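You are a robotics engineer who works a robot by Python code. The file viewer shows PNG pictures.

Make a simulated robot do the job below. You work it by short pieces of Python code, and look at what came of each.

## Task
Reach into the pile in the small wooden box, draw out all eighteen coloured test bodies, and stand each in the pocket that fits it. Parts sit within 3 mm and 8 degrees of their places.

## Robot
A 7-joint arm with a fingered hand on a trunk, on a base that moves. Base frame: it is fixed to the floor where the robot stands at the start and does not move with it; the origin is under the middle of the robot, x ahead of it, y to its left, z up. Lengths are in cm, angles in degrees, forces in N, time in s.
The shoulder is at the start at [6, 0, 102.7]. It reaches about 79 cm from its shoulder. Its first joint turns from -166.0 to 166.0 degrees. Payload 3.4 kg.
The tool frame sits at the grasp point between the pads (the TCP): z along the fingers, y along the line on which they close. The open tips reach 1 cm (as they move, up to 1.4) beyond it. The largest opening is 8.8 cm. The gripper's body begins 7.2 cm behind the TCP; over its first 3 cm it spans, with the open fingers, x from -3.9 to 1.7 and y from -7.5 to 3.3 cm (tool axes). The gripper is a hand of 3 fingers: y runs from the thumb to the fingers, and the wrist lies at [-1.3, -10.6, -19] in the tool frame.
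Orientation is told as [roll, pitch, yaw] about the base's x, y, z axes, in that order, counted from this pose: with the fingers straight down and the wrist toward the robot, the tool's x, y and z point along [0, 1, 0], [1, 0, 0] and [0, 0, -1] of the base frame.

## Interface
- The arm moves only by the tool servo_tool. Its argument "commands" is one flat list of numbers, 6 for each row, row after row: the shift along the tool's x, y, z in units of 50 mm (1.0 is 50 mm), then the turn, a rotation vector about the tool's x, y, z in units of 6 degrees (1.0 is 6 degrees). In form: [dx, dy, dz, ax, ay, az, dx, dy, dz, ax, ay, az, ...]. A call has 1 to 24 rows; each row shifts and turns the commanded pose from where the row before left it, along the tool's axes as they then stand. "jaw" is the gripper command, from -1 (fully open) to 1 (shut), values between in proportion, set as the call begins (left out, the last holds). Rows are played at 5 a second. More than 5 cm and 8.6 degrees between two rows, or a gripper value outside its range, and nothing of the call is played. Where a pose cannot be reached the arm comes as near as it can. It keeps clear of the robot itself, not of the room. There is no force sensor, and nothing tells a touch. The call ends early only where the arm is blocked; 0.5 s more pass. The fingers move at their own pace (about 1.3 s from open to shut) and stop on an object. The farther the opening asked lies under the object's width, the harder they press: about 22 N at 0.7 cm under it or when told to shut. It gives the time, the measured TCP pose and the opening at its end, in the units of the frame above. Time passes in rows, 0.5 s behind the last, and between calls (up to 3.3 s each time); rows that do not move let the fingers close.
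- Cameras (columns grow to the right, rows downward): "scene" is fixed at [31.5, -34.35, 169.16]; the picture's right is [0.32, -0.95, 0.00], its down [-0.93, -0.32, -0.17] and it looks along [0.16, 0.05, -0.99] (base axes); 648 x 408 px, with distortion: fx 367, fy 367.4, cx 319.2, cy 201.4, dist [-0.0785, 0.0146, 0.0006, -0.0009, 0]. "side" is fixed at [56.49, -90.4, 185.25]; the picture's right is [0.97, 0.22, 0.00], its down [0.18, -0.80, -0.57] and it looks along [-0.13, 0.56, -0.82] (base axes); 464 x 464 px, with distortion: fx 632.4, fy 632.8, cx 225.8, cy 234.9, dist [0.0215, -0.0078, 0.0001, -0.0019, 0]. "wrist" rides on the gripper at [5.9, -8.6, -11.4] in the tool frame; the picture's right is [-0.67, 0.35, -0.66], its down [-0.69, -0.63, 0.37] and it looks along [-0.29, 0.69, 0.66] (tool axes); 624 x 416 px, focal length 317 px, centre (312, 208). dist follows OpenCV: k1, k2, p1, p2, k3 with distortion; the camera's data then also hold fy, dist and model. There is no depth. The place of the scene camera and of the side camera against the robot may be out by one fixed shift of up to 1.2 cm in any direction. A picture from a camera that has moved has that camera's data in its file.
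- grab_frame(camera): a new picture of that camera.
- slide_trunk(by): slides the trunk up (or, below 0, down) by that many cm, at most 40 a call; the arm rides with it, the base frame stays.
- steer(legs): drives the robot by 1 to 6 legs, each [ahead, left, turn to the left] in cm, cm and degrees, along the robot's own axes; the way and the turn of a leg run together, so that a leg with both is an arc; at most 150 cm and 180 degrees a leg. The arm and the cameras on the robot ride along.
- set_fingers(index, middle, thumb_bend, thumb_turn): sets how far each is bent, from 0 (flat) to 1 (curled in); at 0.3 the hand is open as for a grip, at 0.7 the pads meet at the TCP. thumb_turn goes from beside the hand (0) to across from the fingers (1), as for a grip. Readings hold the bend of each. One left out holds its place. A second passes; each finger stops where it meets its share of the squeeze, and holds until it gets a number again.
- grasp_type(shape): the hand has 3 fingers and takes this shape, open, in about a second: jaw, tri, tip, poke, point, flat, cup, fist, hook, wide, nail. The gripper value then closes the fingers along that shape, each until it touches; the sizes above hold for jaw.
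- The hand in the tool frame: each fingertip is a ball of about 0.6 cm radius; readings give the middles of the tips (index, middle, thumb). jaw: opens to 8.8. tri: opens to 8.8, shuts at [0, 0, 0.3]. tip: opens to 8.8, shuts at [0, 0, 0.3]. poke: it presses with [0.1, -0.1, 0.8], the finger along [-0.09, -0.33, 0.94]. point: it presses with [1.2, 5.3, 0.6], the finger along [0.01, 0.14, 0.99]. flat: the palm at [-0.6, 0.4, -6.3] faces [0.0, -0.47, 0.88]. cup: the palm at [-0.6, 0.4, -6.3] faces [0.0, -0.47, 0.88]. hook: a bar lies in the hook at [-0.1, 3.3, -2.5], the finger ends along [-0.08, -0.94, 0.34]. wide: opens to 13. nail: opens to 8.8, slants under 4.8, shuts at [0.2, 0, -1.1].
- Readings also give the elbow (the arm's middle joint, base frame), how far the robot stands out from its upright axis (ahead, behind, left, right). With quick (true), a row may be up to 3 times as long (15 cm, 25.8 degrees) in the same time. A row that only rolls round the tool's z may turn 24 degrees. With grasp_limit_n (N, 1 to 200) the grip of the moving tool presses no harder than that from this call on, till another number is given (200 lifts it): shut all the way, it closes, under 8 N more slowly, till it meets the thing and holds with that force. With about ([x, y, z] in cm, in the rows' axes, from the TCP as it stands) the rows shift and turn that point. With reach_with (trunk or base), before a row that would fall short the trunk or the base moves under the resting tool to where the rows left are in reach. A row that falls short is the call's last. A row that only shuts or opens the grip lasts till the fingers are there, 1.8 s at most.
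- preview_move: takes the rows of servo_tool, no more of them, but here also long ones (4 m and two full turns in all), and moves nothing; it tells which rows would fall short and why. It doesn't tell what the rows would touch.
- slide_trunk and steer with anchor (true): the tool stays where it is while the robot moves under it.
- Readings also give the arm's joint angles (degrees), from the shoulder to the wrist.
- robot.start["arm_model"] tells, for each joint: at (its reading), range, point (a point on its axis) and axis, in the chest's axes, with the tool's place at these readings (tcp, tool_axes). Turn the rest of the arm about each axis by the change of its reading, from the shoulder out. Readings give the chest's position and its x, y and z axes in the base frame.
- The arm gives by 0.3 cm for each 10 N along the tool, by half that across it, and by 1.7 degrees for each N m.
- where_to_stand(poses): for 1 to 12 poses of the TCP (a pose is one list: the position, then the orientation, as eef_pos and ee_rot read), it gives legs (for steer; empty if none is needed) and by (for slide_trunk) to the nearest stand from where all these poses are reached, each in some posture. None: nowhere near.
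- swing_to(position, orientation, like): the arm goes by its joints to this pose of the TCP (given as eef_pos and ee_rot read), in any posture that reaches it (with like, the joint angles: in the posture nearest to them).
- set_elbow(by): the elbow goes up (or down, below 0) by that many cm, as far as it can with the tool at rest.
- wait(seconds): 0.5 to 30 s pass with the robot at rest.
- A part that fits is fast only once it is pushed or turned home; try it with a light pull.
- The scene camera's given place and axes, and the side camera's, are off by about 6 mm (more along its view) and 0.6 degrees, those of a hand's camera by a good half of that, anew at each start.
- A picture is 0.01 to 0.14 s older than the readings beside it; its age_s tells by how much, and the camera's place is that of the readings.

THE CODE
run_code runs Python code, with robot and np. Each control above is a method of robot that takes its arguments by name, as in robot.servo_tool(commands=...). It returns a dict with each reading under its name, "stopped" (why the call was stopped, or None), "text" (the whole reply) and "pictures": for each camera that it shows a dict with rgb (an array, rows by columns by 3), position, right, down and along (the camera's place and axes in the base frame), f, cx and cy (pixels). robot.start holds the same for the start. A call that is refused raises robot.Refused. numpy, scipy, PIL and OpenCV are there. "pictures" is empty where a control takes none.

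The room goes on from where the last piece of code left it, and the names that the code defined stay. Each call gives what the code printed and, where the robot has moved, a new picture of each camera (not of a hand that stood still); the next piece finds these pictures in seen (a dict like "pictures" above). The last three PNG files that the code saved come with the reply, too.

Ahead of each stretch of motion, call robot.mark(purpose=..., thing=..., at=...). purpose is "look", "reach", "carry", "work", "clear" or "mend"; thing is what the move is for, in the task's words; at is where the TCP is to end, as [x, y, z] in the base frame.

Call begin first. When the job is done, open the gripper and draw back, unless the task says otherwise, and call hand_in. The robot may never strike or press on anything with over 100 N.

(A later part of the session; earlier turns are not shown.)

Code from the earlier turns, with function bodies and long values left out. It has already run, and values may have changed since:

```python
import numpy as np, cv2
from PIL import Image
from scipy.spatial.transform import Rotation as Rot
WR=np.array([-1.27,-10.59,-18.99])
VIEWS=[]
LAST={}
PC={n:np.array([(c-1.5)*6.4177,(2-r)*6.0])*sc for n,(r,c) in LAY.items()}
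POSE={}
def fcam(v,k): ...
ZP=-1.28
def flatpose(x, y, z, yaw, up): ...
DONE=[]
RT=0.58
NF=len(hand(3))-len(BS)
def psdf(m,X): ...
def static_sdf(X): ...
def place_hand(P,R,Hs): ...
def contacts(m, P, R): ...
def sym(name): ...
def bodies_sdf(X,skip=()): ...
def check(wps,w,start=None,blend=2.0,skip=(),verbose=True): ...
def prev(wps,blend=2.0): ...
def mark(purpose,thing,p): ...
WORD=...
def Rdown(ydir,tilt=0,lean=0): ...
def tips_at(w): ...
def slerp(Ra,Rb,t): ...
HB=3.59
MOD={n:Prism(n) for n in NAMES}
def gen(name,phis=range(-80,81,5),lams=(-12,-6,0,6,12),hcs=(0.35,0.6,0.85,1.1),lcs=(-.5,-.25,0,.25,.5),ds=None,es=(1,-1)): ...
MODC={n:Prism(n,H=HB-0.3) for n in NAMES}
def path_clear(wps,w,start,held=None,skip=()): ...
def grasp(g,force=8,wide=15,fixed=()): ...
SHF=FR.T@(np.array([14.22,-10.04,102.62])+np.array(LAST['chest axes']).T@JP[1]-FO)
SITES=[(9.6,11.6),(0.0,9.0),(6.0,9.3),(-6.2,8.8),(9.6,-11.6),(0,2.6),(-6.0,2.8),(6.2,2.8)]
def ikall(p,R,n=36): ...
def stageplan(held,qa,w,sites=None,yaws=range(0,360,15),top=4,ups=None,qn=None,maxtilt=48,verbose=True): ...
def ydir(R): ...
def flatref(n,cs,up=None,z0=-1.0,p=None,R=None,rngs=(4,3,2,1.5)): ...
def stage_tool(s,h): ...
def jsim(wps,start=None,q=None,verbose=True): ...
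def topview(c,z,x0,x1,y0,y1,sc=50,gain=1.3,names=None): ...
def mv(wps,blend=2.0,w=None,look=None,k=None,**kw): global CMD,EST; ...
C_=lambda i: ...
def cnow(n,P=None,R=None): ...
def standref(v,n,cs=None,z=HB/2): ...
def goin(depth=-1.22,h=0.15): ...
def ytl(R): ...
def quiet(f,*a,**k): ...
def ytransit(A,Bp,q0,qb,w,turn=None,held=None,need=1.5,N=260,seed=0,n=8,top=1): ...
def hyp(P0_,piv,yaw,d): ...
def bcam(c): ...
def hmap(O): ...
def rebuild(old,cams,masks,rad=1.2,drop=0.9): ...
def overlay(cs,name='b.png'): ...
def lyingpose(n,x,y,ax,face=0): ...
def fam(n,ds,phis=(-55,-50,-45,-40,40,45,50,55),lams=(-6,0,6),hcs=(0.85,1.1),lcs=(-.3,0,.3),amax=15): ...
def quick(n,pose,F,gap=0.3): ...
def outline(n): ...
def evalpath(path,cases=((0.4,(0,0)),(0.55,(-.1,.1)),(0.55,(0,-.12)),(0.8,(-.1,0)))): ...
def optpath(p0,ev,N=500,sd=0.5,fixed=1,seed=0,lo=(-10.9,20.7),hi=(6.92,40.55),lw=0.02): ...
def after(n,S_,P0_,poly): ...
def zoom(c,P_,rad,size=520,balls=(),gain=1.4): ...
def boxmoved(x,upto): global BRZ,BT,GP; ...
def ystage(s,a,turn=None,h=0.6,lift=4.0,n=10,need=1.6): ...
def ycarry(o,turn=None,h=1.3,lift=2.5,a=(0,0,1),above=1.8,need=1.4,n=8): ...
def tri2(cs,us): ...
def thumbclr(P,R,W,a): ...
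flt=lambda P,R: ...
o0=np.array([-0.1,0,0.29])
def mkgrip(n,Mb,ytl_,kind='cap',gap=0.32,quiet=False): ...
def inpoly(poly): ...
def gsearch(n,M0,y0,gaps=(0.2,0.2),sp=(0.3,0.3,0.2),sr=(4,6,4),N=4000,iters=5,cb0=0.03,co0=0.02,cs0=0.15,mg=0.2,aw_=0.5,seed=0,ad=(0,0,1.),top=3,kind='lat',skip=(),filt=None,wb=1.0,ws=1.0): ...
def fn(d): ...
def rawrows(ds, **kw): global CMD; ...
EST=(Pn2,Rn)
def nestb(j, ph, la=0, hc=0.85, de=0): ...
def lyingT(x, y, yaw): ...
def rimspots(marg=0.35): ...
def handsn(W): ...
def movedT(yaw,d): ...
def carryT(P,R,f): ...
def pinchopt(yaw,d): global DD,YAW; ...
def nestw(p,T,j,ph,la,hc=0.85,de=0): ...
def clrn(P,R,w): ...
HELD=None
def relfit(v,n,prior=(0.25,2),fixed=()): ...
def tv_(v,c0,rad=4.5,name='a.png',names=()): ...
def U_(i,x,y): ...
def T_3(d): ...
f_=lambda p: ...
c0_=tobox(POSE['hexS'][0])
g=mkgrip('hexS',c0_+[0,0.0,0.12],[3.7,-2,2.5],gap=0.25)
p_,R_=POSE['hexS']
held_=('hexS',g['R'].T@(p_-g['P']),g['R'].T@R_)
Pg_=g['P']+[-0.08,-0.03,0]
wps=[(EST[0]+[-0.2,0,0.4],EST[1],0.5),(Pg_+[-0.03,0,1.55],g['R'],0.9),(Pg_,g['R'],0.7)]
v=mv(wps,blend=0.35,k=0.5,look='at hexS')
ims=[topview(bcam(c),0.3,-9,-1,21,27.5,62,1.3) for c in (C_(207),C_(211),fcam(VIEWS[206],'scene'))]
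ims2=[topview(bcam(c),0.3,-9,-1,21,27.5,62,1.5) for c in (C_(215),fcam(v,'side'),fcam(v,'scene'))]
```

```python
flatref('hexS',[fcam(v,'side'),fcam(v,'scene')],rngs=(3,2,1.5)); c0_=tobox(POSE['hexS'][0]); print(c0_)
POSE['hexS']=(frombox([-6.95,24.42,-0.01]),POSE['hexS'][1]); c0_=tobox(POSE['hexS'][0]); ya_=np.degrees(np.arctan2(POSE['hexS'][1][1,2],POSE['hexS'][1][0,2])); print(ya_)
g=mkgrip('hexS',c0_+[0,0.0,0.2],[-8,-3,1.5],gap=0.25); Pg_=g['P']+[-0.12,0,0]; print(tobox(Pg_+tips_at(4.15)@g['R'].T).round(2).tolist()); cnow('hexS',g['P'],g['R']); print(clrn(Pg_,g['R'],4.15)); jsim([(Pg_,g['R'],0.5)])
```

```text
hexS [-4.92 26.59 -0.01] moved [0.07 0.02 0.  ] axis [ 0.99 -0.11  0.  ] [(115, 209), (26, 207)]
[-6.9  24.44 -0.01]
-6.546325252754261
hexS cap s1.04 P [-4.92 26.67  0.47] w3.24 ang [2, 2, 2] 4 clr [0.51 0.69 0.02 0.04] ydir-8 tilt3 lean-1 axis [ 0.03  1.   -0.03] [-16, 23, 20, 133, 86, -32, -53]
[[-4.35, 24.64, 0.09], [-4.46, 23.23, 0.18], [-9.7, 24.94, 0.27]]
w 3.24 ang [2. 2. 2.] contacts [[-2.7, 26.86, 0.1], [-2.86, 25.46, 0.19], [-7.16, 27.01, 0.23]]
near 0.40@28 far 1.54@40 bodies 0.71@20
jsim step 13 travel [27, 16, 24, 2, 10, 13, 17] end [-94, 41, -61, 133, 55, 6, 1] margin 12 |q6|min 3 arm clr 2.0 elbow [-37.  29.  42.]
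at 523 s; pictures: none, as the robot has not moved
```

```python
g=mkgrip('hexS',c0_+[0,0.0,0.17],[-4,-2,2],gap=0.25); Pg_=g['P']+[-0.1,0,0]; print(tobox(Pg_+tips_at(4.15)@g['R'].T).round(2).tolist()); jsim([(Pg_,g['R'],0.5)])
v=mv([(Pg_,g['R'],0.3)],blend=0.3,k=0.5,look='at hexS'); print(tobox(v['F'][0]+v['tips']@v['F'][1].T).round(2).tolist(),v['tips'].tolist())
flatref('hexS',[fcam(v,'side'),fcam(v,'scene')],rngs=(3,2,1.5)); cnow('hexS'); tv_(v,[-7,24.5,0.3],3.5,names=['hexS'])
```

```text
hexS cap s1.11 P [-4.93 26.67  0.45] w3.23 ang [3, 3, 3] 3 clr [0.47 0.49 0.1  0.04] ydir-4 tilt2 lean-2 axis [-0.04  1.   -0.03] [-12, 22, 22, 134, 81, -29, -53]
[[-4.35, 24.83, 0.05], [-4.36, 23.42, 0.11], [-9.7, 24.75, 0.27]]
jsim step 33 travel [19, 9, 17, 1, 36, 8, 32] end [-87, 34, -55, 135, 85, 1, -37] margin 12 |q6|min 1 arm clr 2.0 elbow [-35.  27.  44.]
rows 2 t 524.3 at [-4.83 26.57  0.37] err [ 0.19 -0.11 -0.08] deg 0.34 w 4.25 q [-84, 32, -52, 134, 60, -1, -14]
loc n=46/65 F [-4.95 26.7   0.38] vs reading [-0.02  0.13  0.  ] sd [0.02 0.06 0.02]
view 216 true-est [ 0.07  0.03 -0.07] true-CMD [ 0.02  0.08 -0.07]
[[-4.21, 24.86, 0.02], [-4.33, 23.49, -0.03], [-9.75, 24.84, 0.21]] [[0.52, 2.7, 0.25], [-0.86, 2.69, 0.35], [0.08, -2.82, 0.26]]
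hexS [-4.9  26.6  -0.01] moved [ 0.06  0.04 -0.  ] axis [ 0.99 -0.12  0.  ] [(111, 209), (26, 207)]
w 3.23 ang [3. 3. 3.] contacts [[-2.61, 27.04, -0.0], [-2.78, 25.64, 0.06], [-7.11, 26.87, 0.15]]
at 524 s; pictures: scene, wrist, side, a.png
```

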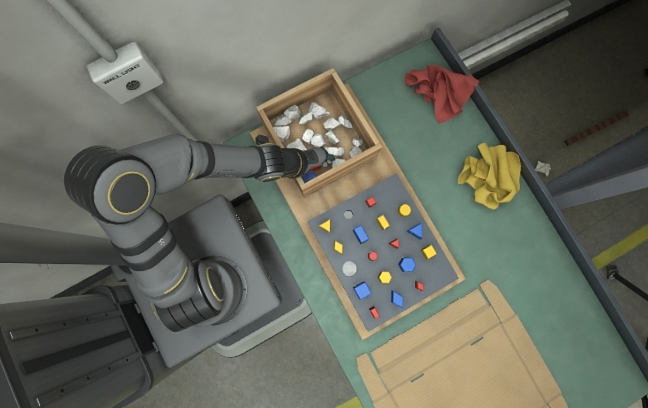

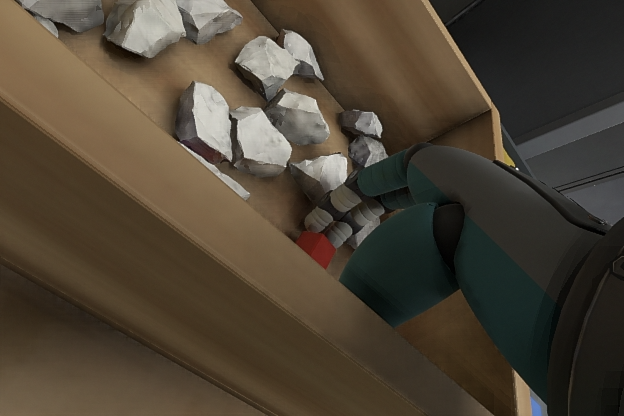

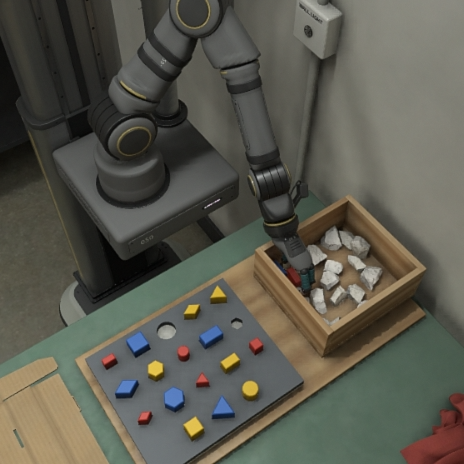

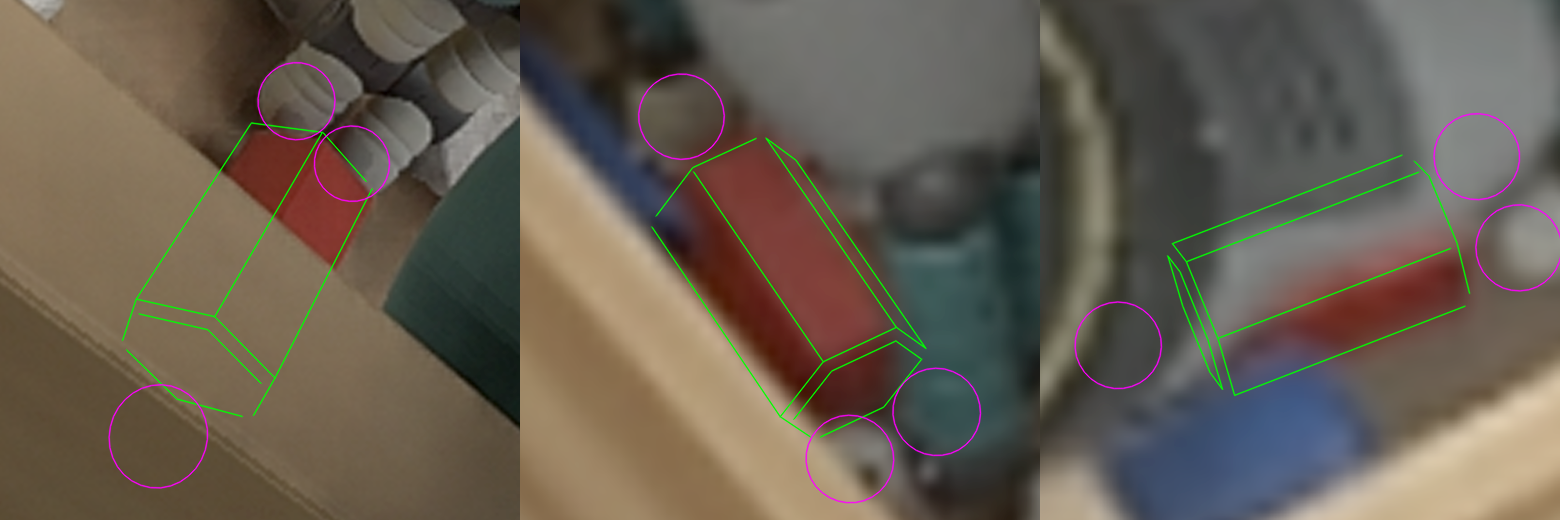

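```python
g['T']=POSE['hexS'][1]; v=grasp(g,7,wide=6,fixed=('side',))
```

```text
grip t 525.6 w 3.22 [[0.51, 2.2, 0.35], [-0.85, 2.16, 0.32], [0.05, -2.27, 0.25]] [0.56, 0.56, 0.55, 1.0]
loc n=43/61 F [-4.94 26.67  0.36] vs reading [-0.01  0.1  -0.01] sd [0.02 0.06 0.02]
view 217 true-est [ 0.02 -0.03 -0.02] true-CMD [ 0.04  0.05 -0.08]
inhand [-0.14  0.1   0.39] shift [-0.08  0.05  0.01] rot [3.57 2.38 1.52] [(52, 167), (83, 209)] gaps [-0.04  0.06 -0.04]
tips in body [[0.11, -0.82, 2.33], [0.24, 0.57, 2.44], [0.09, 0.03, -2.34]] axis in tool [-0.08  1.    0.04] tips [[0.51, 2.2, 0.35], [-0.85, 2.16, 0.32], [0.05, -2.27, 0.25]]
at 526 s; pictures: scene, wrist, side, a.png
```

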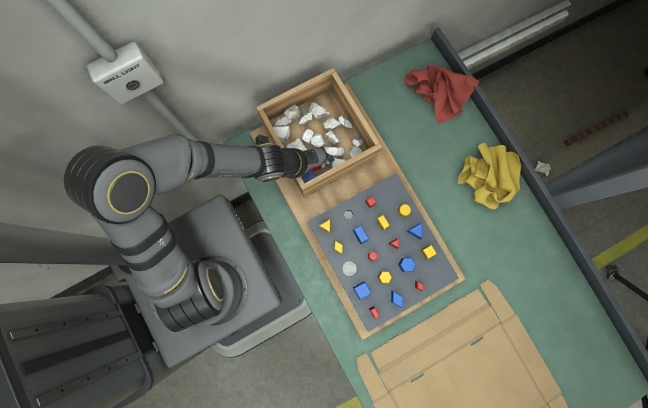

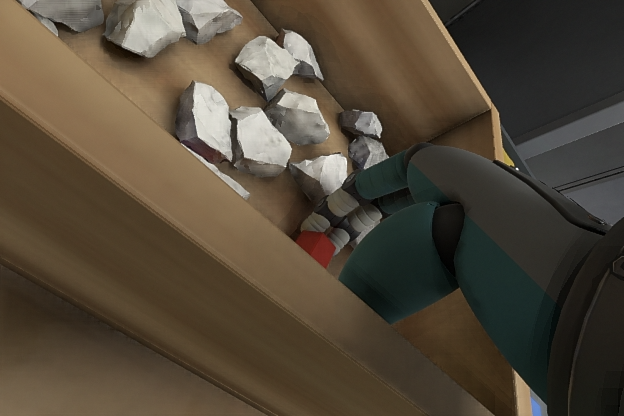

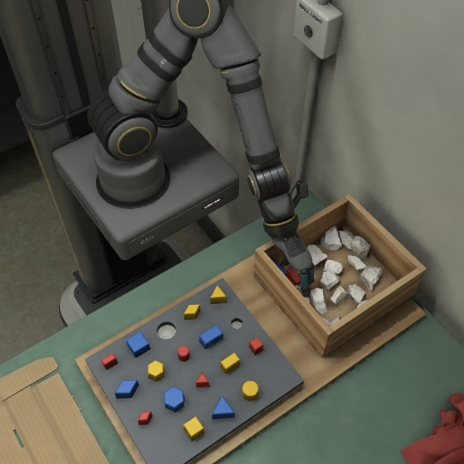

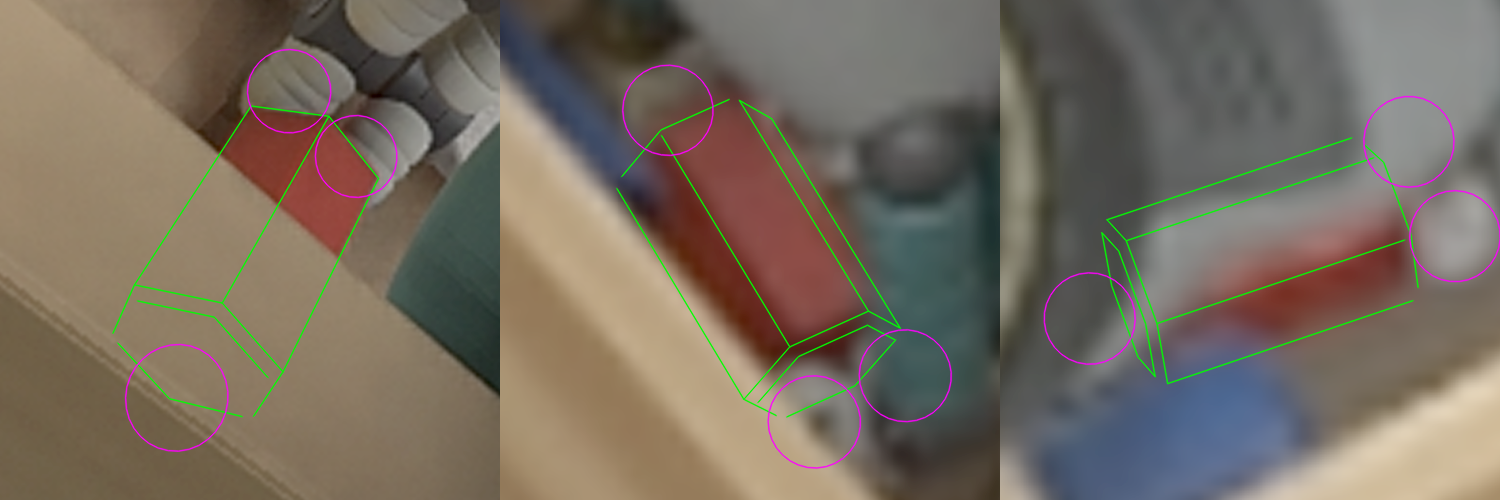

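```python
def needmu(m,C,R):
    # C ball centres (k,3,3) in body frame; R tool axes. smallest worst contact angle over force splits
    N=np.stack([psdf(m,C+e*0.01)-psdf(m,C-e*0.01) for e in np.eye(3)],-1); N/=np.maximum(np.linalg.norm(N,axis=-1,keepdims=True),1e-9); X=C-N*RT; best=np.full(len(C),90.)
    u=X[:,0]-X[:,1]; u/=np.maximum(np.linalg.norm(u,axis=1,keepdims=True),1e-6)
    for s in (0.25,0.4,0.5,0.6,0.75):
        d=X[:,2]-(s*X[:,0]+(1-s)*X[:,1]); d/=np.linalg.norm(d,axis=1,keepdims=True)
        for t in np.arange(-0.3,0.31,0.05):
            f=np.stack([s*d+t*u,(1-s)*d-t*u,-d],1); f/=np.linalg.norm(f,axis=-1,keepdims=True); best=np.minimum(best,np.degrees(np.arccos(np.clip(-(f*N).sum(-1),-1,1))).max(1))
    return best
def sidegrips(n,N=60000,seed=0,offs=(-30,30),phis=(32,56)):
    m=MODC[n]; rs=np.random.default_rng(seed); h=MOD[n].h[0]; up=np.degrees(np.arctan2(-MOD[n].N[0,1],-MOD[n].N[0,0])); p,Rb=flatpose(0,0,h,0,up)
    th=np.radians(up+rs.choice([-90,90],N)+rs.uniform(*offs,N)); ph=np.radians(rs.uniform(*phis,N)*rs.choice([-1,1],N)); la=rs.uniform(-8,8,N); hc=rs.uniform(0.5,1.15,N); lc=rs.uniform(-.6,.6,N)
    y=np.c_[np.cos(th),np.sin(th),0*th]; z0=np.tile([0,0,-1.],(N,1)); x0=np.cross(y,z0); z=np.cos(ph)[:,None]*z0+np.sin(ph)[:,None]*x0; R=np.stack([np.cross(y,z),y,z],-1)@Rot.from_euler('x',la[:,None],degrees=True).as_matrix()
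    P=-z0*hc[:,None]+x0*lc[:,None]-R@o0; G=np.c_[np.degrees(th),np.ones(N),np.degrees(ph),la,hc,lc]; k=(Rb@R)[:,2,2]<-0.45; G,P,R=G[k],P[k],R[k]
    P,w,a,C,y=contacts(m,P,R); k=(a.max(1)<45)&(np.abs(y[:,0]-y[:,1])<0.4)&(w>0.7); G,P,R,w,a,C=[x[k] for x in(G,P,R,w,a,C)]
    tip=np.full(len(P),9.)
    for dw in (0,0.8):
        Hs=handsn(w+dw); X=place_hand(P@Rb.T+p,Rb@R,Hs); tip=np.minimum(tip,(X[...,2]-Hs[...,3]).min(1))
    k=tip>0.04; G,P,R,w,a,C,tip=[x[k] for x in(G,P,R,w,a,C,tip)]; mu=needmu(m,C,R); mw=mu.copy()
    for dx in([.15,0,0],[-.15,0,0],[0,0,.15],[0,0,-.15]):
        _,_,a2,C2,_=contacts(m,P+R@np.array(dx),R); mw=np.maximum(mw,np.where(a2.max(1)>60,60,needmu(m,C2,R)))
    return dict(G=G,P=P,R=R,w=w,a=a,C=C,tip=tip,mu=mu,mw=mw,pose=(p,Rb),up=up)
SG=sidegrips('hexS'); print(len(SG['P']),SG['up'])
def plclr(n,D):
    out=[]; Hs=handsn(D['w']+0.7); low=(place_hand(D['P'],D['R'],Hs)[...,2]-Hs[...,3]).min(1)+HB/2; dz=np.clip(-ZP+0.08-low,0,9)
    for Sy in sym(n):
        P=D['P']@Sy.T+np.r_[PC[n],ZP+HB/2]+dz[:,None]*[0,0,1]; R=Sy@D['R']; X=place_hand(P,R,Hs); r=Hs[...,3]; st=static_sdf(X)-r; bd=bodies_sdf(X,[m_ for m_ in POSE if m_ not in DONE])-r
        c=np.minimum(np.minimum(st[:,3:NF].min(1)+0.2,st[:,NF+3:].min(1)-0.6),np.minimum(bd[:,:NF+3].min(1),bd[:,NF+3:].min(1)-0.5)); dist=np.linalg.norm(P+R@WR-SHF,axis=1); out.append(np.where((dist<55)&(dist>21),c,-9))
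    return np.array(out).T,dz
PCL_,DZ_=plclr('hexS',SG); sc_=SG['mu']*0.5+SG['mw']+40*np.clip(0.15-SG['tip'],0,9)+15*DZ_+0.15*np.abs(SG['G'][:,3])+0.2*SG['a'].max(1)
for sg in (1,-1):
  for k in range(6):
    s=sc_+40*np.clip(0.5-PCL_[:,k],0,9)+999*(np.sign(SG['G'][:,2])!=sg); j=s.argmin()
    if PCL_[j,k]<0.1: continue
    Rp=sym('hexS')[k]@SG['R'][j]; Pp=sym('hexS')[k]@SG['P'][j]+np.r_[PC['hexS'],ZP+HB/2+DZ_[j]]; qs_,cq_=ikall(Pp,Rp,72)
    print(sg,k,j,'s%.0f'%s[j],SG['G'][j].round(1).tolist(),'mu %.0f/%.0f'%(SG['mu'][j],SG['mw'][j]),SG['a'][j].round(),'tip %.2f pc %.2f dz %.2f'%(SG['tip'][j],PCL_[j,k],DZ_[j]),'ytl',ytl(Rp).round(),[(qs_[i].round().astype(int).tolist(),round(cq_[i])) for i in np.argsort(cq_)[:2]])
```

```text
3380 -120.00000000000001
1 0 577 s59 [-29.8, 1.0, 33.3, 1.2, 1.0, -0.2] mu 25/26 [29. 31.  8.] tip 0.04 pc 0.25 dz 0.00 ytl [-30.  33.   1.] []
1 1 986 s26 [-39.1, 1.0, 37.4, -5.1, 0.7, -0.3] mu 10/13 [ 4. 18. 10.] tip 0.05 pc 0.69 dz 0.00 ytl [21. 37. -5.] [([31, 35, 2, 124, 81, 53, -105], 2), ([31, 35, 2, 124, -99, -53, 75], 2)]
1 2 1997 s30 [-40.5, 1.0, 40.0, 0.9, 1.0, -0.3] mu 15/18 [ 5. 20.  2.] tip 0.21 pc 0.50 dz 0.00 ytl [80. 40.  1.] [([15, 57, 1, 77, 33, 88, -94], 7), ([15, 57, 1, 77, -147, -88, 86], 7)]
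1 3 986 s26 [-39.1, 1.0, 37.4, -5.1, 0.7, -0.3] mu 10/13 [ 4. 18. 10.] tip 0.05 pc 1.23 dz 0.00 ytl [141.  37.  -5.] [([0, 67, 4, 58, 4, 108, -122], 118), ([-3, 67, -1, 58, 8, 108, -125], 118)]
1 5 1494 s44 [-40.6, 1.0, 36.0, 1.2, 1.1, -0.2] mu 16/18 [ 9. 20. 11.] tip 0.09 pc 0.21 dz 0.00 ytl [-101.   36.    1.] [([-28, 27, 0, 134, -74, 51, -153], 0), ([-28, 27, 0, 134, 106, -51, 27], 0)]
-1 0 2330 s24 [-194.2, 1.0, -34.7, -0.8, 1.1, 0.2] mu 10/13 [14. 10.  1.] tip 0.09 pc 1.07 dz 0.00 ytl [166. -35.  -1.] [([16, 47, 0, 90, 26, 87, 155], 0), ([21, 47, 7, 90, 22, 85, 158], 5)]
-1 1 3219 s48 [-213.7, 1.0, -36.6, 0.8, 1.1, 0.4] mu 25/25 [34. 26. 26.] tip 0.07 pc 0.52 dz 0.00 ytl [-154.  -37.    1.] [([4, 56, -3, 73, 8, 100, 133], 7), ([8, 56, 3, 73, 4, 100, 136], 7)]
-1 2 1149 s32 [-196.3, 1.0, -34.3, -7.2, 0.9, 0.3] mu 13/17 [14.  7.  6.] tip 0.08 pc 0.48 dz 0.00 ytl [-76. -34.  -7.] [([-21, 48, -1, 92, -40, 82, 104], 1), ([-21, 48, -1, 92, 140, -82, -76], 1)]
-1 3 515 s45 [-189.9, 1.0, -32.6, 7.7, 0.8, 0.4] mu 15/25 [15.  7. 17.] tip 0.26 pc 0.30 dz 0.00 ytl [-10. -33.   8.] [([-27, 26, -5, 126, -71, 42, 86], 4), ([-27, 26, -5, 126, 109, -42, -94], 4)]
-1 4 2330 s24 [-194.2, 1.0, -34.7, -0.8, 1.1, 0.2] mu 10/13 [14. 10.  1.] tip 0.09 pc 0.69 dz 0.00 ytl [ 46. -35.  -1.] []
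-1 5 2330 s25 [-194.2, 1.0, -34.7, -0.8, 1.1, 0.2] mu 10/13 [14. 10.  1.] tip 0.09 pc 0.47 dz 0.00 ytl [106. -35.  -1.] [([28, 27, 4, 128, -113, -54, -17], 3), ([18, 28, -7, 128, -109, -58, -19], 5)]
at 526 s; pictures: none, as the robot has not moved
```

```python
def cat_(Ds): return {k:(np.concatenate([d[k] for d in Ds]) if isinstance(Ds[0][k],np.ndarray) else Ds[0][k]) for k in Ds[0]}
SG=cat_([sidegrips('hexS',seed=s_,offs=(-22,22),phis=(32,44)) for s_ in range(1,6)]); k_=(SG['G'][:,2]>0)&(SG['mw']<22); SG={k:(x[k_] if isinstance(x,np.ndarray) else x) for k,x in SG.items()}
PCL_,DZ_=plclr('hexS',SG); sc_=SG['mu']*0.5+SG['mw']+40*np.clip(0.2-SG['tip'],0,9)+15*DZ_+0.15*np.abs(SG['G'][:,3])+0.2*SG['a'].max(1)
yd_=np.array([[ydir(Sy@R_) for Sy in sym('hexS')] for R_ in SG['R']])
for lo,hi in ((50,110),(-10,50)):
    pc_=np.where((yd_>lo)&(yd_<hi),PCL_,-9).max(1); s=sc_+40*np.clip(0.6-pc_,0,9)
    for j in np.argsort(s)[:5]: print(j,'s%.0f'%s[j],SG['G'][j].round(1).tolist(),'mu %.0f/%.0f'%(SG['mu'][j],SG['mw'][j]),SG['a'][j].round(),'tip %.2f pc %.2f'%(SG['tip'][j],pc_[j]),'balls z',(SG['C'][j]@SG['pose'][1].T+SG['pose'][0])[:,2].round(2),'axial',SG['C'][j][:,2].round(2),ytl(SG['pose'][1]@SG['R'][j]).round())
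```

```text
387 s29 [-38.5, 1.0, 36.3, 1.2, 1.1, -0.3] mu 15/17 [ 2. 22.  5.] tip 0.28 pc 0.60 balls z [1.04 2.12 0.95] axial [1.4  0.59 1.16] [-101.  -53.  -13.]
408 s30 [-40.9, 1.0, 36.7, 1.8, 1.1, -0.3] mu 15/18 [ 4. 20.  2.] tip 0.21 pc 0.61 balls z [1.12 2.17 0.9 ] axial [1.41 0.59 1.19] [-104.  -52.  -16.]
644 s31 [-39.3, 1.0, 37.9, 1.3, 1.1, -0.3] mu 16/18 [ 2. 22.  2.] tip 0.24 pc 0.59 balls z [1.06 2.11 0.92] axial [1.42 0.58 1.17] [-102.  -51.  -14.]
691 s31 [-38.7, 1.0, 36.5, 1.0, 1.1, -0.2] mu 16/18 [ 8. 22.  3.] tip 0.20 pc 0.62 balls z [0.99 2.07 0.87] axial [1.43 0.61 1.18] [-102.  -53.  -13.]
562 s31 [-40.0, 1.0, 37.1, 1.6, 1.0, -0.3] mu 15/18 [ 3. 21.  4.] tip 0.25 pc 0.58 balls z [1.11 2.17 0.94] axial [1.36 0.54 1.14] [-103.  -52.  -15.]
99 s28 [-39.1, 1.0, 40.0, -6.7, 0.8, -0.3] mu 10/12 [10. 17. 10.] tip 0.05 pc 0.81 balls z [1.2  2.19 0.77] axial [1.39 0.46 0.76] [-101.  -49.  -21.]
886 s28 [-39.6, 1.0, 39.0, -6.0, 0.6, -0.3] mu 10/12 [ 8. 17. 11.] tip 0.05 pc 0.66 balls z [1.19 2.19 0.76] axial [1.07 0.17 0.48] [-102.  -50.  -21.]
806 s28 [-40.6, 1.0, 41.2, -1.8, 1.1, -0.3] mu 13/15 [ 9. 18.  4.] tip 0.13 pc 0.64 balls z [1.19 2.17 0.84] axial [1.51 0.59 1.1 ] [-102.  -48.  -18.]
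696 s28 [-38.3, 1.0, 36.3, -2.4, 1.0, -0.2] mu 12/15 [ 6. 20.  7.] tip 0.14 pc 0.65 balls z [1.03 2.1  0.82] axial [1.4  0.57 0.98] [-101.  -53.  -16.]
786 s28 [-38.7, 1.0, 42.4, -5.4, 0.9, -0.3] mu 11/14 [ 9. 18.  8.] tip 0.08 pc 0.68 balls z [1.19 2.15 0.8 ] axial [1.38 0.42 0.81] [-99. -47. -18.]
at 526 s; pictures: none, as the robot has not moved
```

```python
def sg_one(n,G):
    _,P,R=gen(n,ds=[G[0]],es=(1,),phis=[G[2]],lams=[G[3]],hcs=[G[4]],lcs=[G[5]]); P,w,a,C,y=contacts(MODC[n],P,R); return dict(G=np.array([G],float),P=P,R=R,w=w,a=a,C=C,mu=needmu(MODC[n],C,R))
for G_ in ([-39.5,1,37.5,-2,1.0,-0.27],[-39.5,1,39,-2,1.05,-0.3],[-39.5,1,37.5,0,1.05,-0.25],[-39.5,1,40,-4,1.0,-0.3]):
    D_=sg_one('hexS',G_); pc_,dz_=plclr('hexS',D_); p_,Rb_=SG['pose']; print(G_,D_['a'].round(),D_['mu'].round(),(D_['C'][0]@Rb_.T+p_)[:,2].round(2),D_['C'][0][:,2].round(2),[(round(ydir(Sy@D_['R'][0])),round(c,2)) for Sy,c in zip(sym('hexS'),pc_[0])],dz_)
D_=sg_one('hexS',[-39.5,1,38.5,-2,1.03,-0.28]); n_,ph_,Rh_=HELD; others=['hexS','cirL']
for S_ in ((9.6,11.6),(9.0,12.2),(10.3,12.2)):
  for yw in (150,165,180,195):
    p_,Rb_=flatpose(*S_,MOD['hexS'].h[0],yw,SG['up']); P2,R2=Rb_@D_['P'][0]+p_,Rb_@D_['R'][0]
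    s=dict(pose=(p_,Rb_),R=Rdown(yw-180,0,0)); P1,R1=stage_tool(s,0)
    qs_,cq_=ikall(P2,R2,72)
    print(S_,yw,ytl(R1).round(),clrn(P1,R1,4.15),'|',ytl(R2).round(),clrn(P2,R2,2.9),[(qs_[i].round().astype(int).tolist()) for i in np.argsort(cq_)[:2]])
```

```text
[-39.5, 1, 37.5, -2, 1.0, -0.27] [[ 2. 19.  6.]] [12.] [1.09 2.13 0.82] [1.42 0.57 1.02] [(-41, np.float64(-9.0)), (19, np.float64(0.64)), (79, np.float64(0.44)), (139, np.float64(1.53)), (-161, np.float64(-1.53)), (-101, np.float64(-0.54))] [0.]
[-39.5, 1, 39, -2, 1.05, -0.3] [[ 4. 19.  3.]] [13.] [1.13 2.15 0.85] [1.48 0.6  1.07] [(-41, np.float64(-9.0)), (19, np.float64(0.63)), (79, np.float64(0.44)), (139, np.float64(1.49)), (-161, np.float64(-1.73)), (-101, np.float64(-0.72))] [0.]
[-39.5, 1, 37.5, 0, 1.05, -0.25] [[ 5. 20.  5.]] [15.] [1.04 2.09 0.84] [1.42 0.58 1.11] [(-40, np.float64(-9.0)), (20, np.float64(0.52)), (80, np.float64(0.54)), (140, np.float64(1.54)), (-160, np.float64(-1.36)), (-100, np.float64(-0.15))] [0.]
[-39.5, 1, 40, -4, 1.0, -0.3] [[ 8. 18.  6.]] [11.] [1.18 2.17 0.81] [1.48 0.57 0.98] [(-42, np.float64(-9.0)), (18, np.float64(0.72)), (78, np.float64(0.34)), (138, np.float64(1.35)), (-162, np.float64(-2.05)), (-102, np.float64(-1.22))] [0.]
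(9.6, 11.6) 150 [-26.  -4.  -2.] near 0.32@30 far 3.74@69 bodies 2.19@19 | [ 48. -51. -17.] near 0.13@2 far 0.71@70 bodies -1.07@73 [[6, 38, -1, 130, -28, -58, -50], [14, 39, 7, 130, -28, -56, -54]]
(9.6, 11.6) 165 [-11.  -4.  -2.] near 0.32@30 far 3.79@69 bodies 1.82@19 | [ 63. -51. -17.] near 0.13@2 far 0.71@70 bodies -0.66@73 [[16, 40, 0, 124, 125, 59, 137], [16, 40, 0, 124, -55, -59, -43]]
(9.6, 11.6) 180 [ 4. -4. -2.] near 0.32@30 far 3.80@68 bodies 1.71@19 | [ 78. -51. -17.] near 0.13@2 far 0.71@70 bodies -0.11@72 [[24, 44, 2, 114, 100, 61, 146], [24, 44, 2, 114, -80, -61, -34]]
(9.6, 11.6) 195 [19. -4. -2.] near 0.32@30 far 3.80@68 bodies 1.81@19 | [ 93. -51. -17.] near 0.13@2 far 0.71@70 bodies -0.05@72 [[23, 50, -1, 101, 82, 70, 155], [23, 50, -1, 101, -98, -70, -25]]
(9.0, 12.2) 150 [-26.  -4.  -2.] near 0.32@30 far 3.77@69 bodies 1.83@19 | [ 48. -51. -17.] near 0.13@2 far 0.71@70 bodies -1.42@73 [[5, 38, -1, 131, -26, -59, -51], [13, 38, 7, 131, -27, -57, -55]]
(9.0, 12.2) 165 [-11.  -4.  -2.] near 0.32@30 far 3.74@69 bodies 1.28@19 | [ 63. -51. -17.] near 0.13@2 far 0.71@70 bodies -1.49@73 [[15, 40, 0, 126, 126, 59, 136], [15, 40, 0, 126, -54, -59, -44]]
(9.0, 12.2) 180 [ 4. -4. -2.] near 0.32@30 far 3.80@68 bodies 1.12@19 | [ 78. -51. -17.] near 0.13@2 far 0.71@70 bodies 0.60@72 [[23, 44, 2, 116, 101, 61, 145], [23, 44, 2, 116, -79, -61, -35]]
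(9.0, 12.2) 195 [19. -4. -2.] near 0.32@30 far 3.80@68 bodies 1.22@19 | [ 93. -51. -17.] near 0.13@2 far 0.71@70 bodies -0.90@72 [[22, 49, -2, 103, 83, 70, 153], [22, 49, -2, 103, -97, -70, -27]]
(10.3, 12.2) 150 [-26.  -4.  -2.] near 0.32@30 far 3.77@69 bodies 3.02@19 | [ 48. -51. -17.] near 0.13@2 far 0.71@70 bodies -0.77@73 [[5, 39, 0, 129, -27, -57, -50], [13, 39, 7, 129, -27, -55, -54]]
(10.3, 12.2) 165 [-11.  -4.  -2.] near 0.32@30 far 3.74@69 bodies 2.55@19 | [ 63. -51. -17.] near 0.13@2 far 0.71@70 bodies -0.36@73 [[15, 41, 0, 123, 126, 58, 138], [15, 41, 0, 123, -54, -58, -42]]
(10.3, 12.2) 180 [ 4. -4. -2.] near 0.32@30 far 3.80@68 bodies 2.41@19 | [ 78. -51. -17.] near 0.13@2 far 0.71@70 bodies -0.51@73 [[22, 45, 2, 113, 101, 60, 147], [22, 45, 2, 113, -79, -60, -33]]
(10.3, 12.2) 195 [19. -4. -2.] near 0.32@30 far 3.80@68 bodies 2.51@19 | [ 93. -51. -17.] near 0.13@2 far 0.71@70 bodies 0.18@72 [[22, 51, -1, 100, 83, 70, 155], [22, 51, -1, 100, -97, -70, -25]]
at 526 s; pictures: none, as the robot has not moved
```

```python
for G_ in ([-40.5,1,42,-3,1.05,-0.3],[-40,1,43,-3,1.0,-0.3],[-39.5,1,44,-3,1.05,-0.32],[-40.5,1,42,-2,1.1,-0.3]):
    D_=sg_one('hexS',G_); pc_,dz_=plclr('hexS',D_); p_,Rb_=SG['pose']; print(G_,D_['a'].round(),D_['mu'].round(),(D_['C'][0]@Rb_.T+p_)[:,2].round(2),D_['C'][0][:,2].round(2),[(round(ydir(Sy@D_['R'][0])),round(float(c),2)) for Sy,c in zip(sym('hexS'),pc_[0])][1:3],dz_)
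GH=[-40,1,42.5,-3,1.02,-0.3]; D_=sg_one('hexS',GH); res=[]
for x_ in np.arange(8.4,10.7,0.3):
 for y_ in np.arange(11,13.1,0.3):
  for yw in range(160,200,5):
    p_,Rb_=flatpose(x_,y_,MOD['hexS'].h[0],yw,SG['up']); P2,R2=Rb_@D_['P'][0]+p_,Rb_@D_['R'][0]; Hs=handsn(np.array([2.9]))[0]; X=P2+Hs[:,:3]@R2.T; bd=bodies_sdf(X[None],others)[0]-Hs[:,3]
    res.append((min(bd[:NF+3].min()+0.5,bd[NF+3:].min()),round(x_,1),round(y_,1),yw))
res.sort(reverse=True); print([(round(float(a),2),float(b),float(c),d) for a,b,c,d in res[:14]])
```

```text
[-40.5, 1, 42, -3, 1.05, -0.3] [[10. 18.  6.]] [12.] [1.2  2.16 0.81] [1.52 0.58 1.06] [(17, 0.68), (77, 0.37)] [0.]
[-40, 1, 43, -3, 1.0, -0.3] [[ 9. 18.  5.]] [13.] [1.19 2.15 0.82] [1.48 0.52 1.01] [(18, 0.63), (78, 0.35)] [0.]
[-39.5, 1, 44, -3, 1.05, -0.32] [[11. 19.  3.]] [13.] [1.21 2.15 0.85] [1.54 0.56 1.06] [(18, 0.61), (78, 0.35)] [0.]
[-40.5, 1, 42, -2, 1.1, -0.3] [[ 8. 18.  5.]] [13.] [1.18 2.15 0.82] [1.55 0.61 1.13] [(18, 0.64), (78, 0.42)] [0.]
[(1.11, 8.4, 11.9, 175), (0.99, 8.4, 12.2, 175), (0.94, 8.7, 11.6, 175), (0.92, 9.0, 11.3, 170), (0.92, 8.4, 12.5, 175), (0.92, 8.4, 11.6, 175), (0.89, 9.0, 11.3, 175), (0.88, 8.4, 12.8, 175), (0.86, 8.4, 12.5, 180), (0.85, 8.7, 11.9, 175), (0.85, 9.0, 11.0, 170), (0.82, 10.5, 12.2, 195), (0.82, 9.0, 11.0, 175), (0.82, 10.5, 12.5, 195)]
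at 526 s; pictures: none, as the robot has not moved
```

```python
p_,Rb_=flatpose(8.7,11.8,MOD['hexS'].h[0],175,SG['up']); P2,R2=Rb_@D_['P'][0]+p_,Rb_@D_['R'][0]
s=dict(pose=(p_,Rb_),R=Rdown(-5,0,0)); P1,R1=stage_tool(s,0); s.update(P=P1,R=R1); print(ytl(R1).round(),clrn(P1,R1,4.15),ytl(R2).round(),clrn(P2,R2,2.9))
qs_,cq_=ikall(P1,R1,72); print([(qs_[i].round().astype(int).tolist(),round(cq_[i])) for i in np.argsort(cq_)[:6]])
qs2,cq2=ikall(P2,R2,72); print([(qs2[i].round().astype(int).tolist(),round(cq2[i])) for i in np.argsort(cq2)[:8]]); k_=qs2[:,5]>0; print([(qs2[k_][i].round().astype(int).tolist(),round(cq2[k_][i])) for i in np.argsort(np.abs(qs2[k_][:,6]+140))[:4]])
s['re']=dict(name='hexS',G=np.array(GH,float),Pb=D_['P'][0],Rb=D_['R'][0],w=D_['w'][0],gap=0.45,P=P2,R=R2,T=Rb_,k=1,a=np.array([0,0,1.]))
s['q']=qs_[np.linalg.norm(qs_-[-16,34,-18,110,67,7,-62],axis=1).argmin()]
wpsS,qS=ystage(s,(0.1,0.1,1),h=0.6,lift=4.0,n=7); print([tobox(p[0]).round(1).tolist() for p in wpsS])
```

```text
[-1. -4. -2.] near 0.32@30 far 3.80@68 bodies 0.84@19 [ 74. -47. -18.] near 0.09@30 far 1.43@70 bodies 0.56@21
[([-2, 30, -1, 117, -136, 7, 137], 23), ([-2, 30, -1, 117, 44, -7, -43], 23), ([7, 30, 9, 117, 57, -10, -60], 24), ([7, 30, 9, 117, -123, 10, 120], 24), ([16, 31, 19, 117, -117, 14, 111], 26), ([16, 31, 19, 117, 63, -14, -69], 26)]
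[([22, 42, 2, 118, 103, 59, 149], 1), ([22, 42, 2, 118, -77, -59, -31], 1), ([15, 42, -5, 118, 105, 63, 150], 4), ([15, 42, -5, 118, -75, -63, -30], 4), ([29, 42, 9, 118, -80, -55, -32], 6), ([29, 42, 9, 118, 100, 55, 148], 6), ([9, 43, -12, 118, -72, -67, -28], 9), ([9, 43, -12, 118, 108, 67, 152], 9)]
[([42, 45, 22, 118, 95, 47, 147], 16), ([36, 43, 16, 118, 97, 51, 148], 11), ([29, 42, 9, 118, 100, 55, 148], 6), ([22, 42, 2, 118, 103, 59, 149], 1)]
ytransit cost 64 [ 0.3  0.4  8.3  1.3  7.2  8.6 -8.4  0. ] zmax 11.5 [-11.  25. -10. 117.  80.  -2. -77.]
{'static': '0.54@0/60 s0', 'bodies': '0.50@0/60 s20', 'stones': '0.24@0/60 s3', 'held': [0.0, 1.0, 2.7, 2.5, 2.2, 2.3, 2.2, 2.4, 4.8, 3.3, 1.5, 0.6]}
jsim step 23 travel [115, 24, 96, 21, 56, 29, 92] end [4, 29, 6, 117, 58, -8, -59] margin 12 |q6|min 1 arm clr 2.0 elbow [-23.  10.  44.]
every row is in reach
[[-6.8, 24.6, 1.6], [-6.5, 24.9, 4.3], [-2.0, 24.4, 7.2], [2.4, 23.1, 9.8], [5.8, 21.3, 11.3], [7.8, 19.0, 11.5], [8.3, 16.2, 10.2], [7.7, 13.1, 7.7], [6.5, 9.8, 4.5], [6.5, 9.8, 2.0]]
at 526 s; pictures: scene, wrist, side
```

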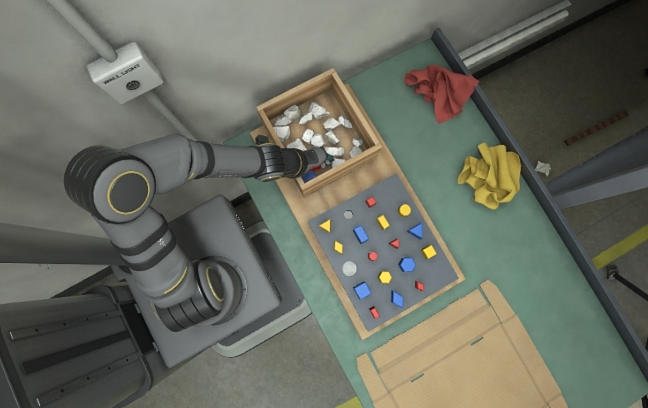

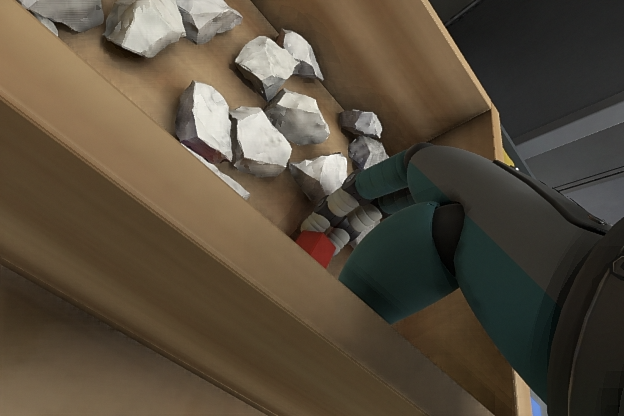

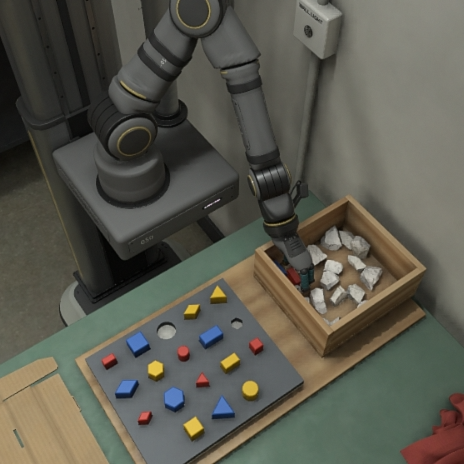

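```python
kp_=POSE['hexS']; kh_=HELD; POSE['hexS']=s['pose']; HELD=None
a2_=-R2[:,2]*0.5+np.array([0,0,0.5]); a2_/=np.linalg.norm(a2_)
A_=(P1+[0,0,2.3],R1); B_=(P2+a2_*2.6,R2); qb_=np.array([22,42,2,118,-77,-59,-31.])
mid=ytransit(A_,B_,qS,qb_,3.4,need=1.0,n=6,turn=1,N=300)
wpsT=[(A_[0],R1,2.5)]+mid+[(P2,R2,1.5)]; check(wpsT,3.4,start=(P1,R1),blend=1.0); w_,QT=jsim(wpsT,(P1,R1),qS); print(QT[:,4:].round().tolist()); print([(p[0].round(1).tolist(),ytl(p[1]).round().tolist()) for p in wpsT])
POSE['hexS']=kp_; HELD=kh_
prev([wpsS[i] for i in (1,3,5,7,9)]+wpsT)
```

```text
ytransit cost 36 [  0.3  -0.1   0.7  -0.2   0.4 -21.2   1.2  -0. ] zmax 4.1 [ 24.  36.   2. 122. -79. -59. -29.]
{'static': '0.06@84/85 s2', 'bodies': '-0.25@0/85 s0', 'stones': '8.24@84/85 s3'}
jsim step 15 travel [38, 19, 21, 32, 150, 55, 48] end [20, 42, 0, 118, -77, -60, -30] margin 13 |q6|min 7 arm clr 2.0 elbow [-20.   4.  40.]
[[58.0, -8.0, -59.0], [59.0, -7.0, -60.0], [64.0, -7.0, -67.0], [58.0, -11.0, -67.0], [52.0, -15.0, -67.0], [45.0, -18.0, -66.0], [37.0, -23.0, -65.0], [29.0, -28.0, -65.0], [19.0, -33.0, -63.0], [9.0, -38.0, -61.0], [-1.0, -43.0, -60.0], [-14.0, -47.0, -56.0], [-29.0, -50.0, -53.0], [-43.0, -52.0, -48.0], [-57.0, -54.0, -41.0], [-70.0, -57.0, -33.0], [-78.0, -60.0, -29.0], [-77.0, -60.0, -30.0], [-77.0, -60.0, -30.0]]
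[([8.6, 12.0, 3.7], [-1.0, -4.0, -2.0]), ([8.7, 11.8, 3.9], [14.0, -23.0, -4.0]), ([8.7, 11.7, 4.1], [26.0, -38.0, -6.0]), ([8.4, 11.6, 4.1], [39.0, -48.0, -9.0]), ([7.9, 11.6, 4.1], [51.0, -52.0, -12.0]), ([7.2, 11.6, 3.9], [63.0, -51.0, -15.0]), ([6.3, 11.6, 3.7], [74.0, -47.0, -18.0]), ([7.4, 11.8, 1.4], [74.0, -47.0, -18.0])]
every row is in reach
at 526 s; pictures: scene, wrist, side
```

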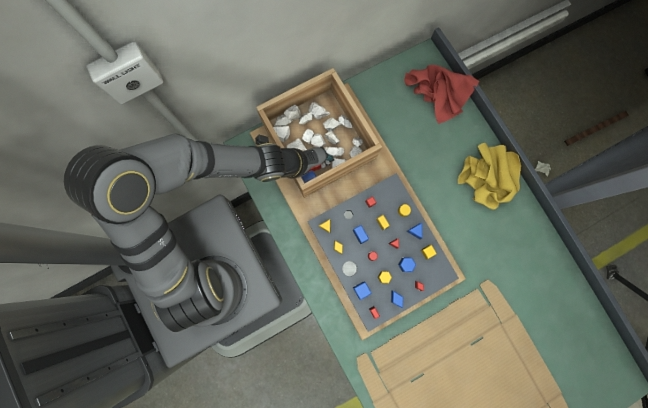

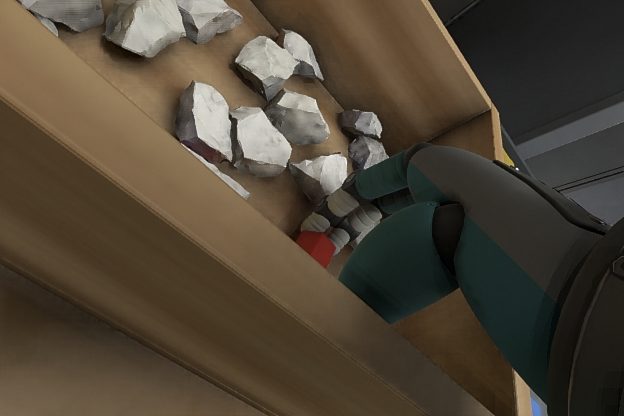

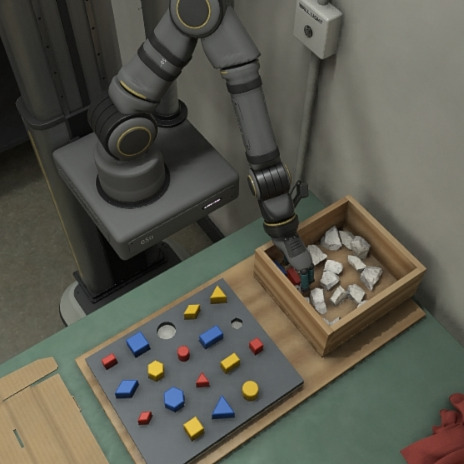

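```python
Ph_,Rh2_=stage_tool(s,0.6); Rs_=lambda t:slerp(EST[1],Rh2_,t)
wpsS=[(EST[0]+[0.1,0.1,1.2],EST[1],1.5),(EST[0]+[0.5,0.4,4.0],EST[1],3.0),(frombox([-4.2,24.0,9.3]),Rs_(0.2)),(frombox([-1.2,20.3,11.2]),Rs_(0.45)),(frombox([2.8,15.0,9.3]),Rs_(0.75)),(Ph_+[0,0,2.8],Rh2_),(Ph_,Rh2_,2.0)]
check(wpsS,LAST['width']); w_,Q_=jsim(wpsS); print(Q_[:,[0,2,4,5,6]].round().tolist()); print(path_clear(wpsS,3.3,EST,HELD)[0].round(1)); prev(wpsS)
```

```text
{'static': '0.54@0/55 s0', 'bodies': '0.50@0/55 s20', 'stones': '0.24@0/55 s3', 'held': [0.0, 1.1, 2.9, 2.3, 1.9, 1.6, 3.0, 5.4, 2.8, 1.5, 0.6]}
jsim step 29 travel [86, 35, 77, 18, 71, 44, 89] end [-43, 39, -46, 117, 112, 16, -94] margin 12 |q6|min 1 arm clr 2.0 elbow [-23.  22.  42.]
[[-84.0, -52.0, 60.0, -1.0, -14.0], [-89.0, -57.0, 59.0, 2.0, -12.0], [-98.0, -68.0, 59.0, 9.0, -11.0], [-104.0, -79.0, 56.0, 17.0, -9.0], [-105.0, -85.0, 53.0, 22.0, -11.0], [-99.0, -85.0, 51.0, 21.0, -17.0], [-87.0, -78.0, 51.0, 17.0, -23.0], [-69.0, -65.0, 54.0, 12.0, -34.0], [-48.0, -46.0, 65.0, 8.0, -51.0], [-41.0, -44.0, 94.0, 11.0, -80.0], [-43.0, -46.0, 107.0, 15.0, -90.0], [-43.0, -46.0, 112.0, 16.0, -94.0]]
[0.  0.  0.1 0.6 1.1 1.4 2.4 2.6 2.7 2.  1.7 2.3 1.7 1.9 3.1 3.8 3.1 3.  1.9 1.5 0.6]
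every row is in reach
at 526 s; pictures: scene, wrist, side
```

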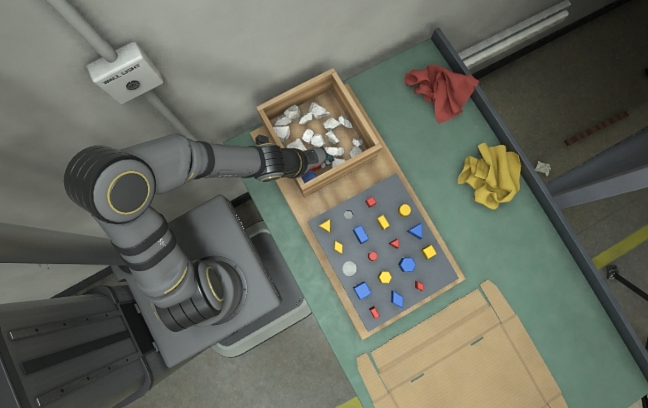

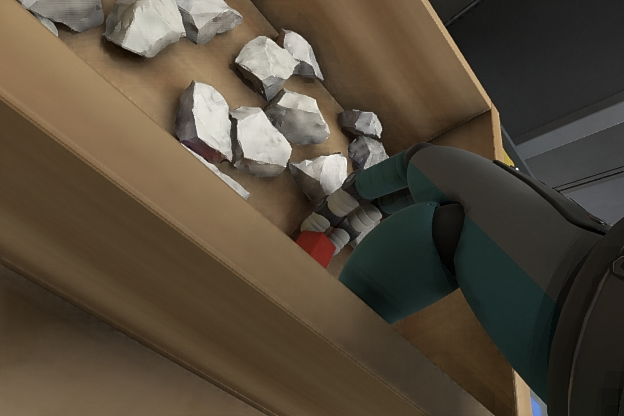

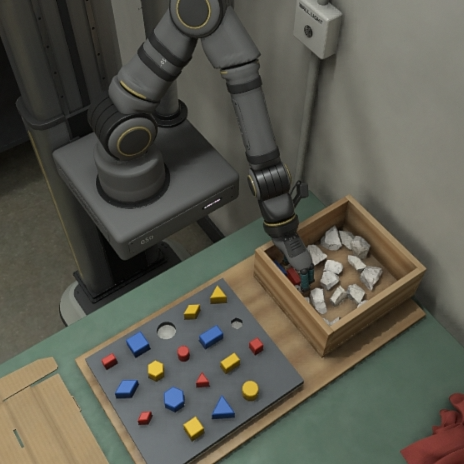

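```python
Rt_=lambda t,d:slerp(EST[1],Rh2_,t)@Rot.from_euler('y',d,degrees=True).as_matrix()
for dt in (0,-8,-14):
    wpsS=[(EST[0]+[0.1,0.1,1.2],EST[1],1.5),(EST[0]+[0.5,0.4,4.0],Rt_(0,dt*0.3),3.0),(frombox([-4.2,24.0,9.4]),Rt_(0.2,dt)),(frombox([-1.2,20.3,11.4]),Rt_(0.45,dt)),(frombox([2.8,15.0,9.4]),Rt_(0.75,dt*0.7)),(Ph_+[0,0,2.8],Rt_(1,dt*0.2)),(Ph_,Rh2_,2.0)]
    w_,Q_=jsim(wpsS); print(dt,Q_[:,[2,4,5]].round().astype(int).tolist()); print(path_clear(wpsS,3.3,EST,HELD)[0].round(1)); prev(wpsS+wpsT)
```

```text
jsim step 29 travel [85, 32, 76, 18, 77, 43, 95] end [-43, 39, -46, 117, 112, 16, -94] margin 12 |q6|min 1 arm clr 2.0 elbow [-23.  22.  42.]
0 [[-52, 60, -1], [-57, 59, 2], [-68, 58, 9], [-78, 53, 16], [-85, 50, 21], [-85, 48, 21], [-77, 47, 16], [-65, 54, 13], [-46, 64, 8], [-44, 93, 11], [-46, 107, 15], [-46, 112, 16]]
[0.  0.  0.1 0.6 1.1 1.4 2.4 2.6 2.7 2.1 1.9 2.5 1.9 2.  3.2 3.8 3.1 3.  1.9 1.5 0.6]
every row is in reach
jsim step 27 travel [117, 36, 108, 18, 60, 56, 74] end [-10, 29, -10, 117, 22, -5, -18] margin 12 |q6|min 1 arm clr 2.0 elbow [-23.  13.  44.]
-8 [[-52, 60, -1], [-57, 58, 2], [-69, 53, 10], [-79, 47, 19], [-85, 41, 25], [-85, 39, 24], [-79, 39, 19], [-67, 38, 13], [-46, 38, 6], [-23, 11, 1], [-14, 21, -3], [-10, 22, -5]]
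[0.  0.  0.1 0.7 1.1 1.4 2.4 2.6 2.8 2.  2.  2.5 1.9 2.1 3.1 3.8 3.1 3.  1.9 1.5 0.6]
every row is in reach
jsim step 27 travel [124, 47, 115, 18, 54, 67, 73] end [-5, 29, -4, 117, 42, -6, -41] margin 12 |q6|min 1 arm clr 2.0 elbow [-23.  12.  44.]
-14 [[-52, 60, -1], [-57, 57, 2], [-70, 52, 11], [-80, 46, 23], [-85, 40, 30], [-85, 37, 28], [-81, 38, 22], [-72, 40, 15], [-53, 42, 7], [-29, 55, 1], [-11, 44, -4], [-4, 42, -6]]
[0.  0.  0.1 0.7 1.1 1.4 2.4 2.6 2.7 2.  2.1 2.5 1.9 2.1 3.1 3.8 3.2 3.  1.9 1.5 0.6]
every row is in reach
at 526 s; pictures: scene, wrist, side
```

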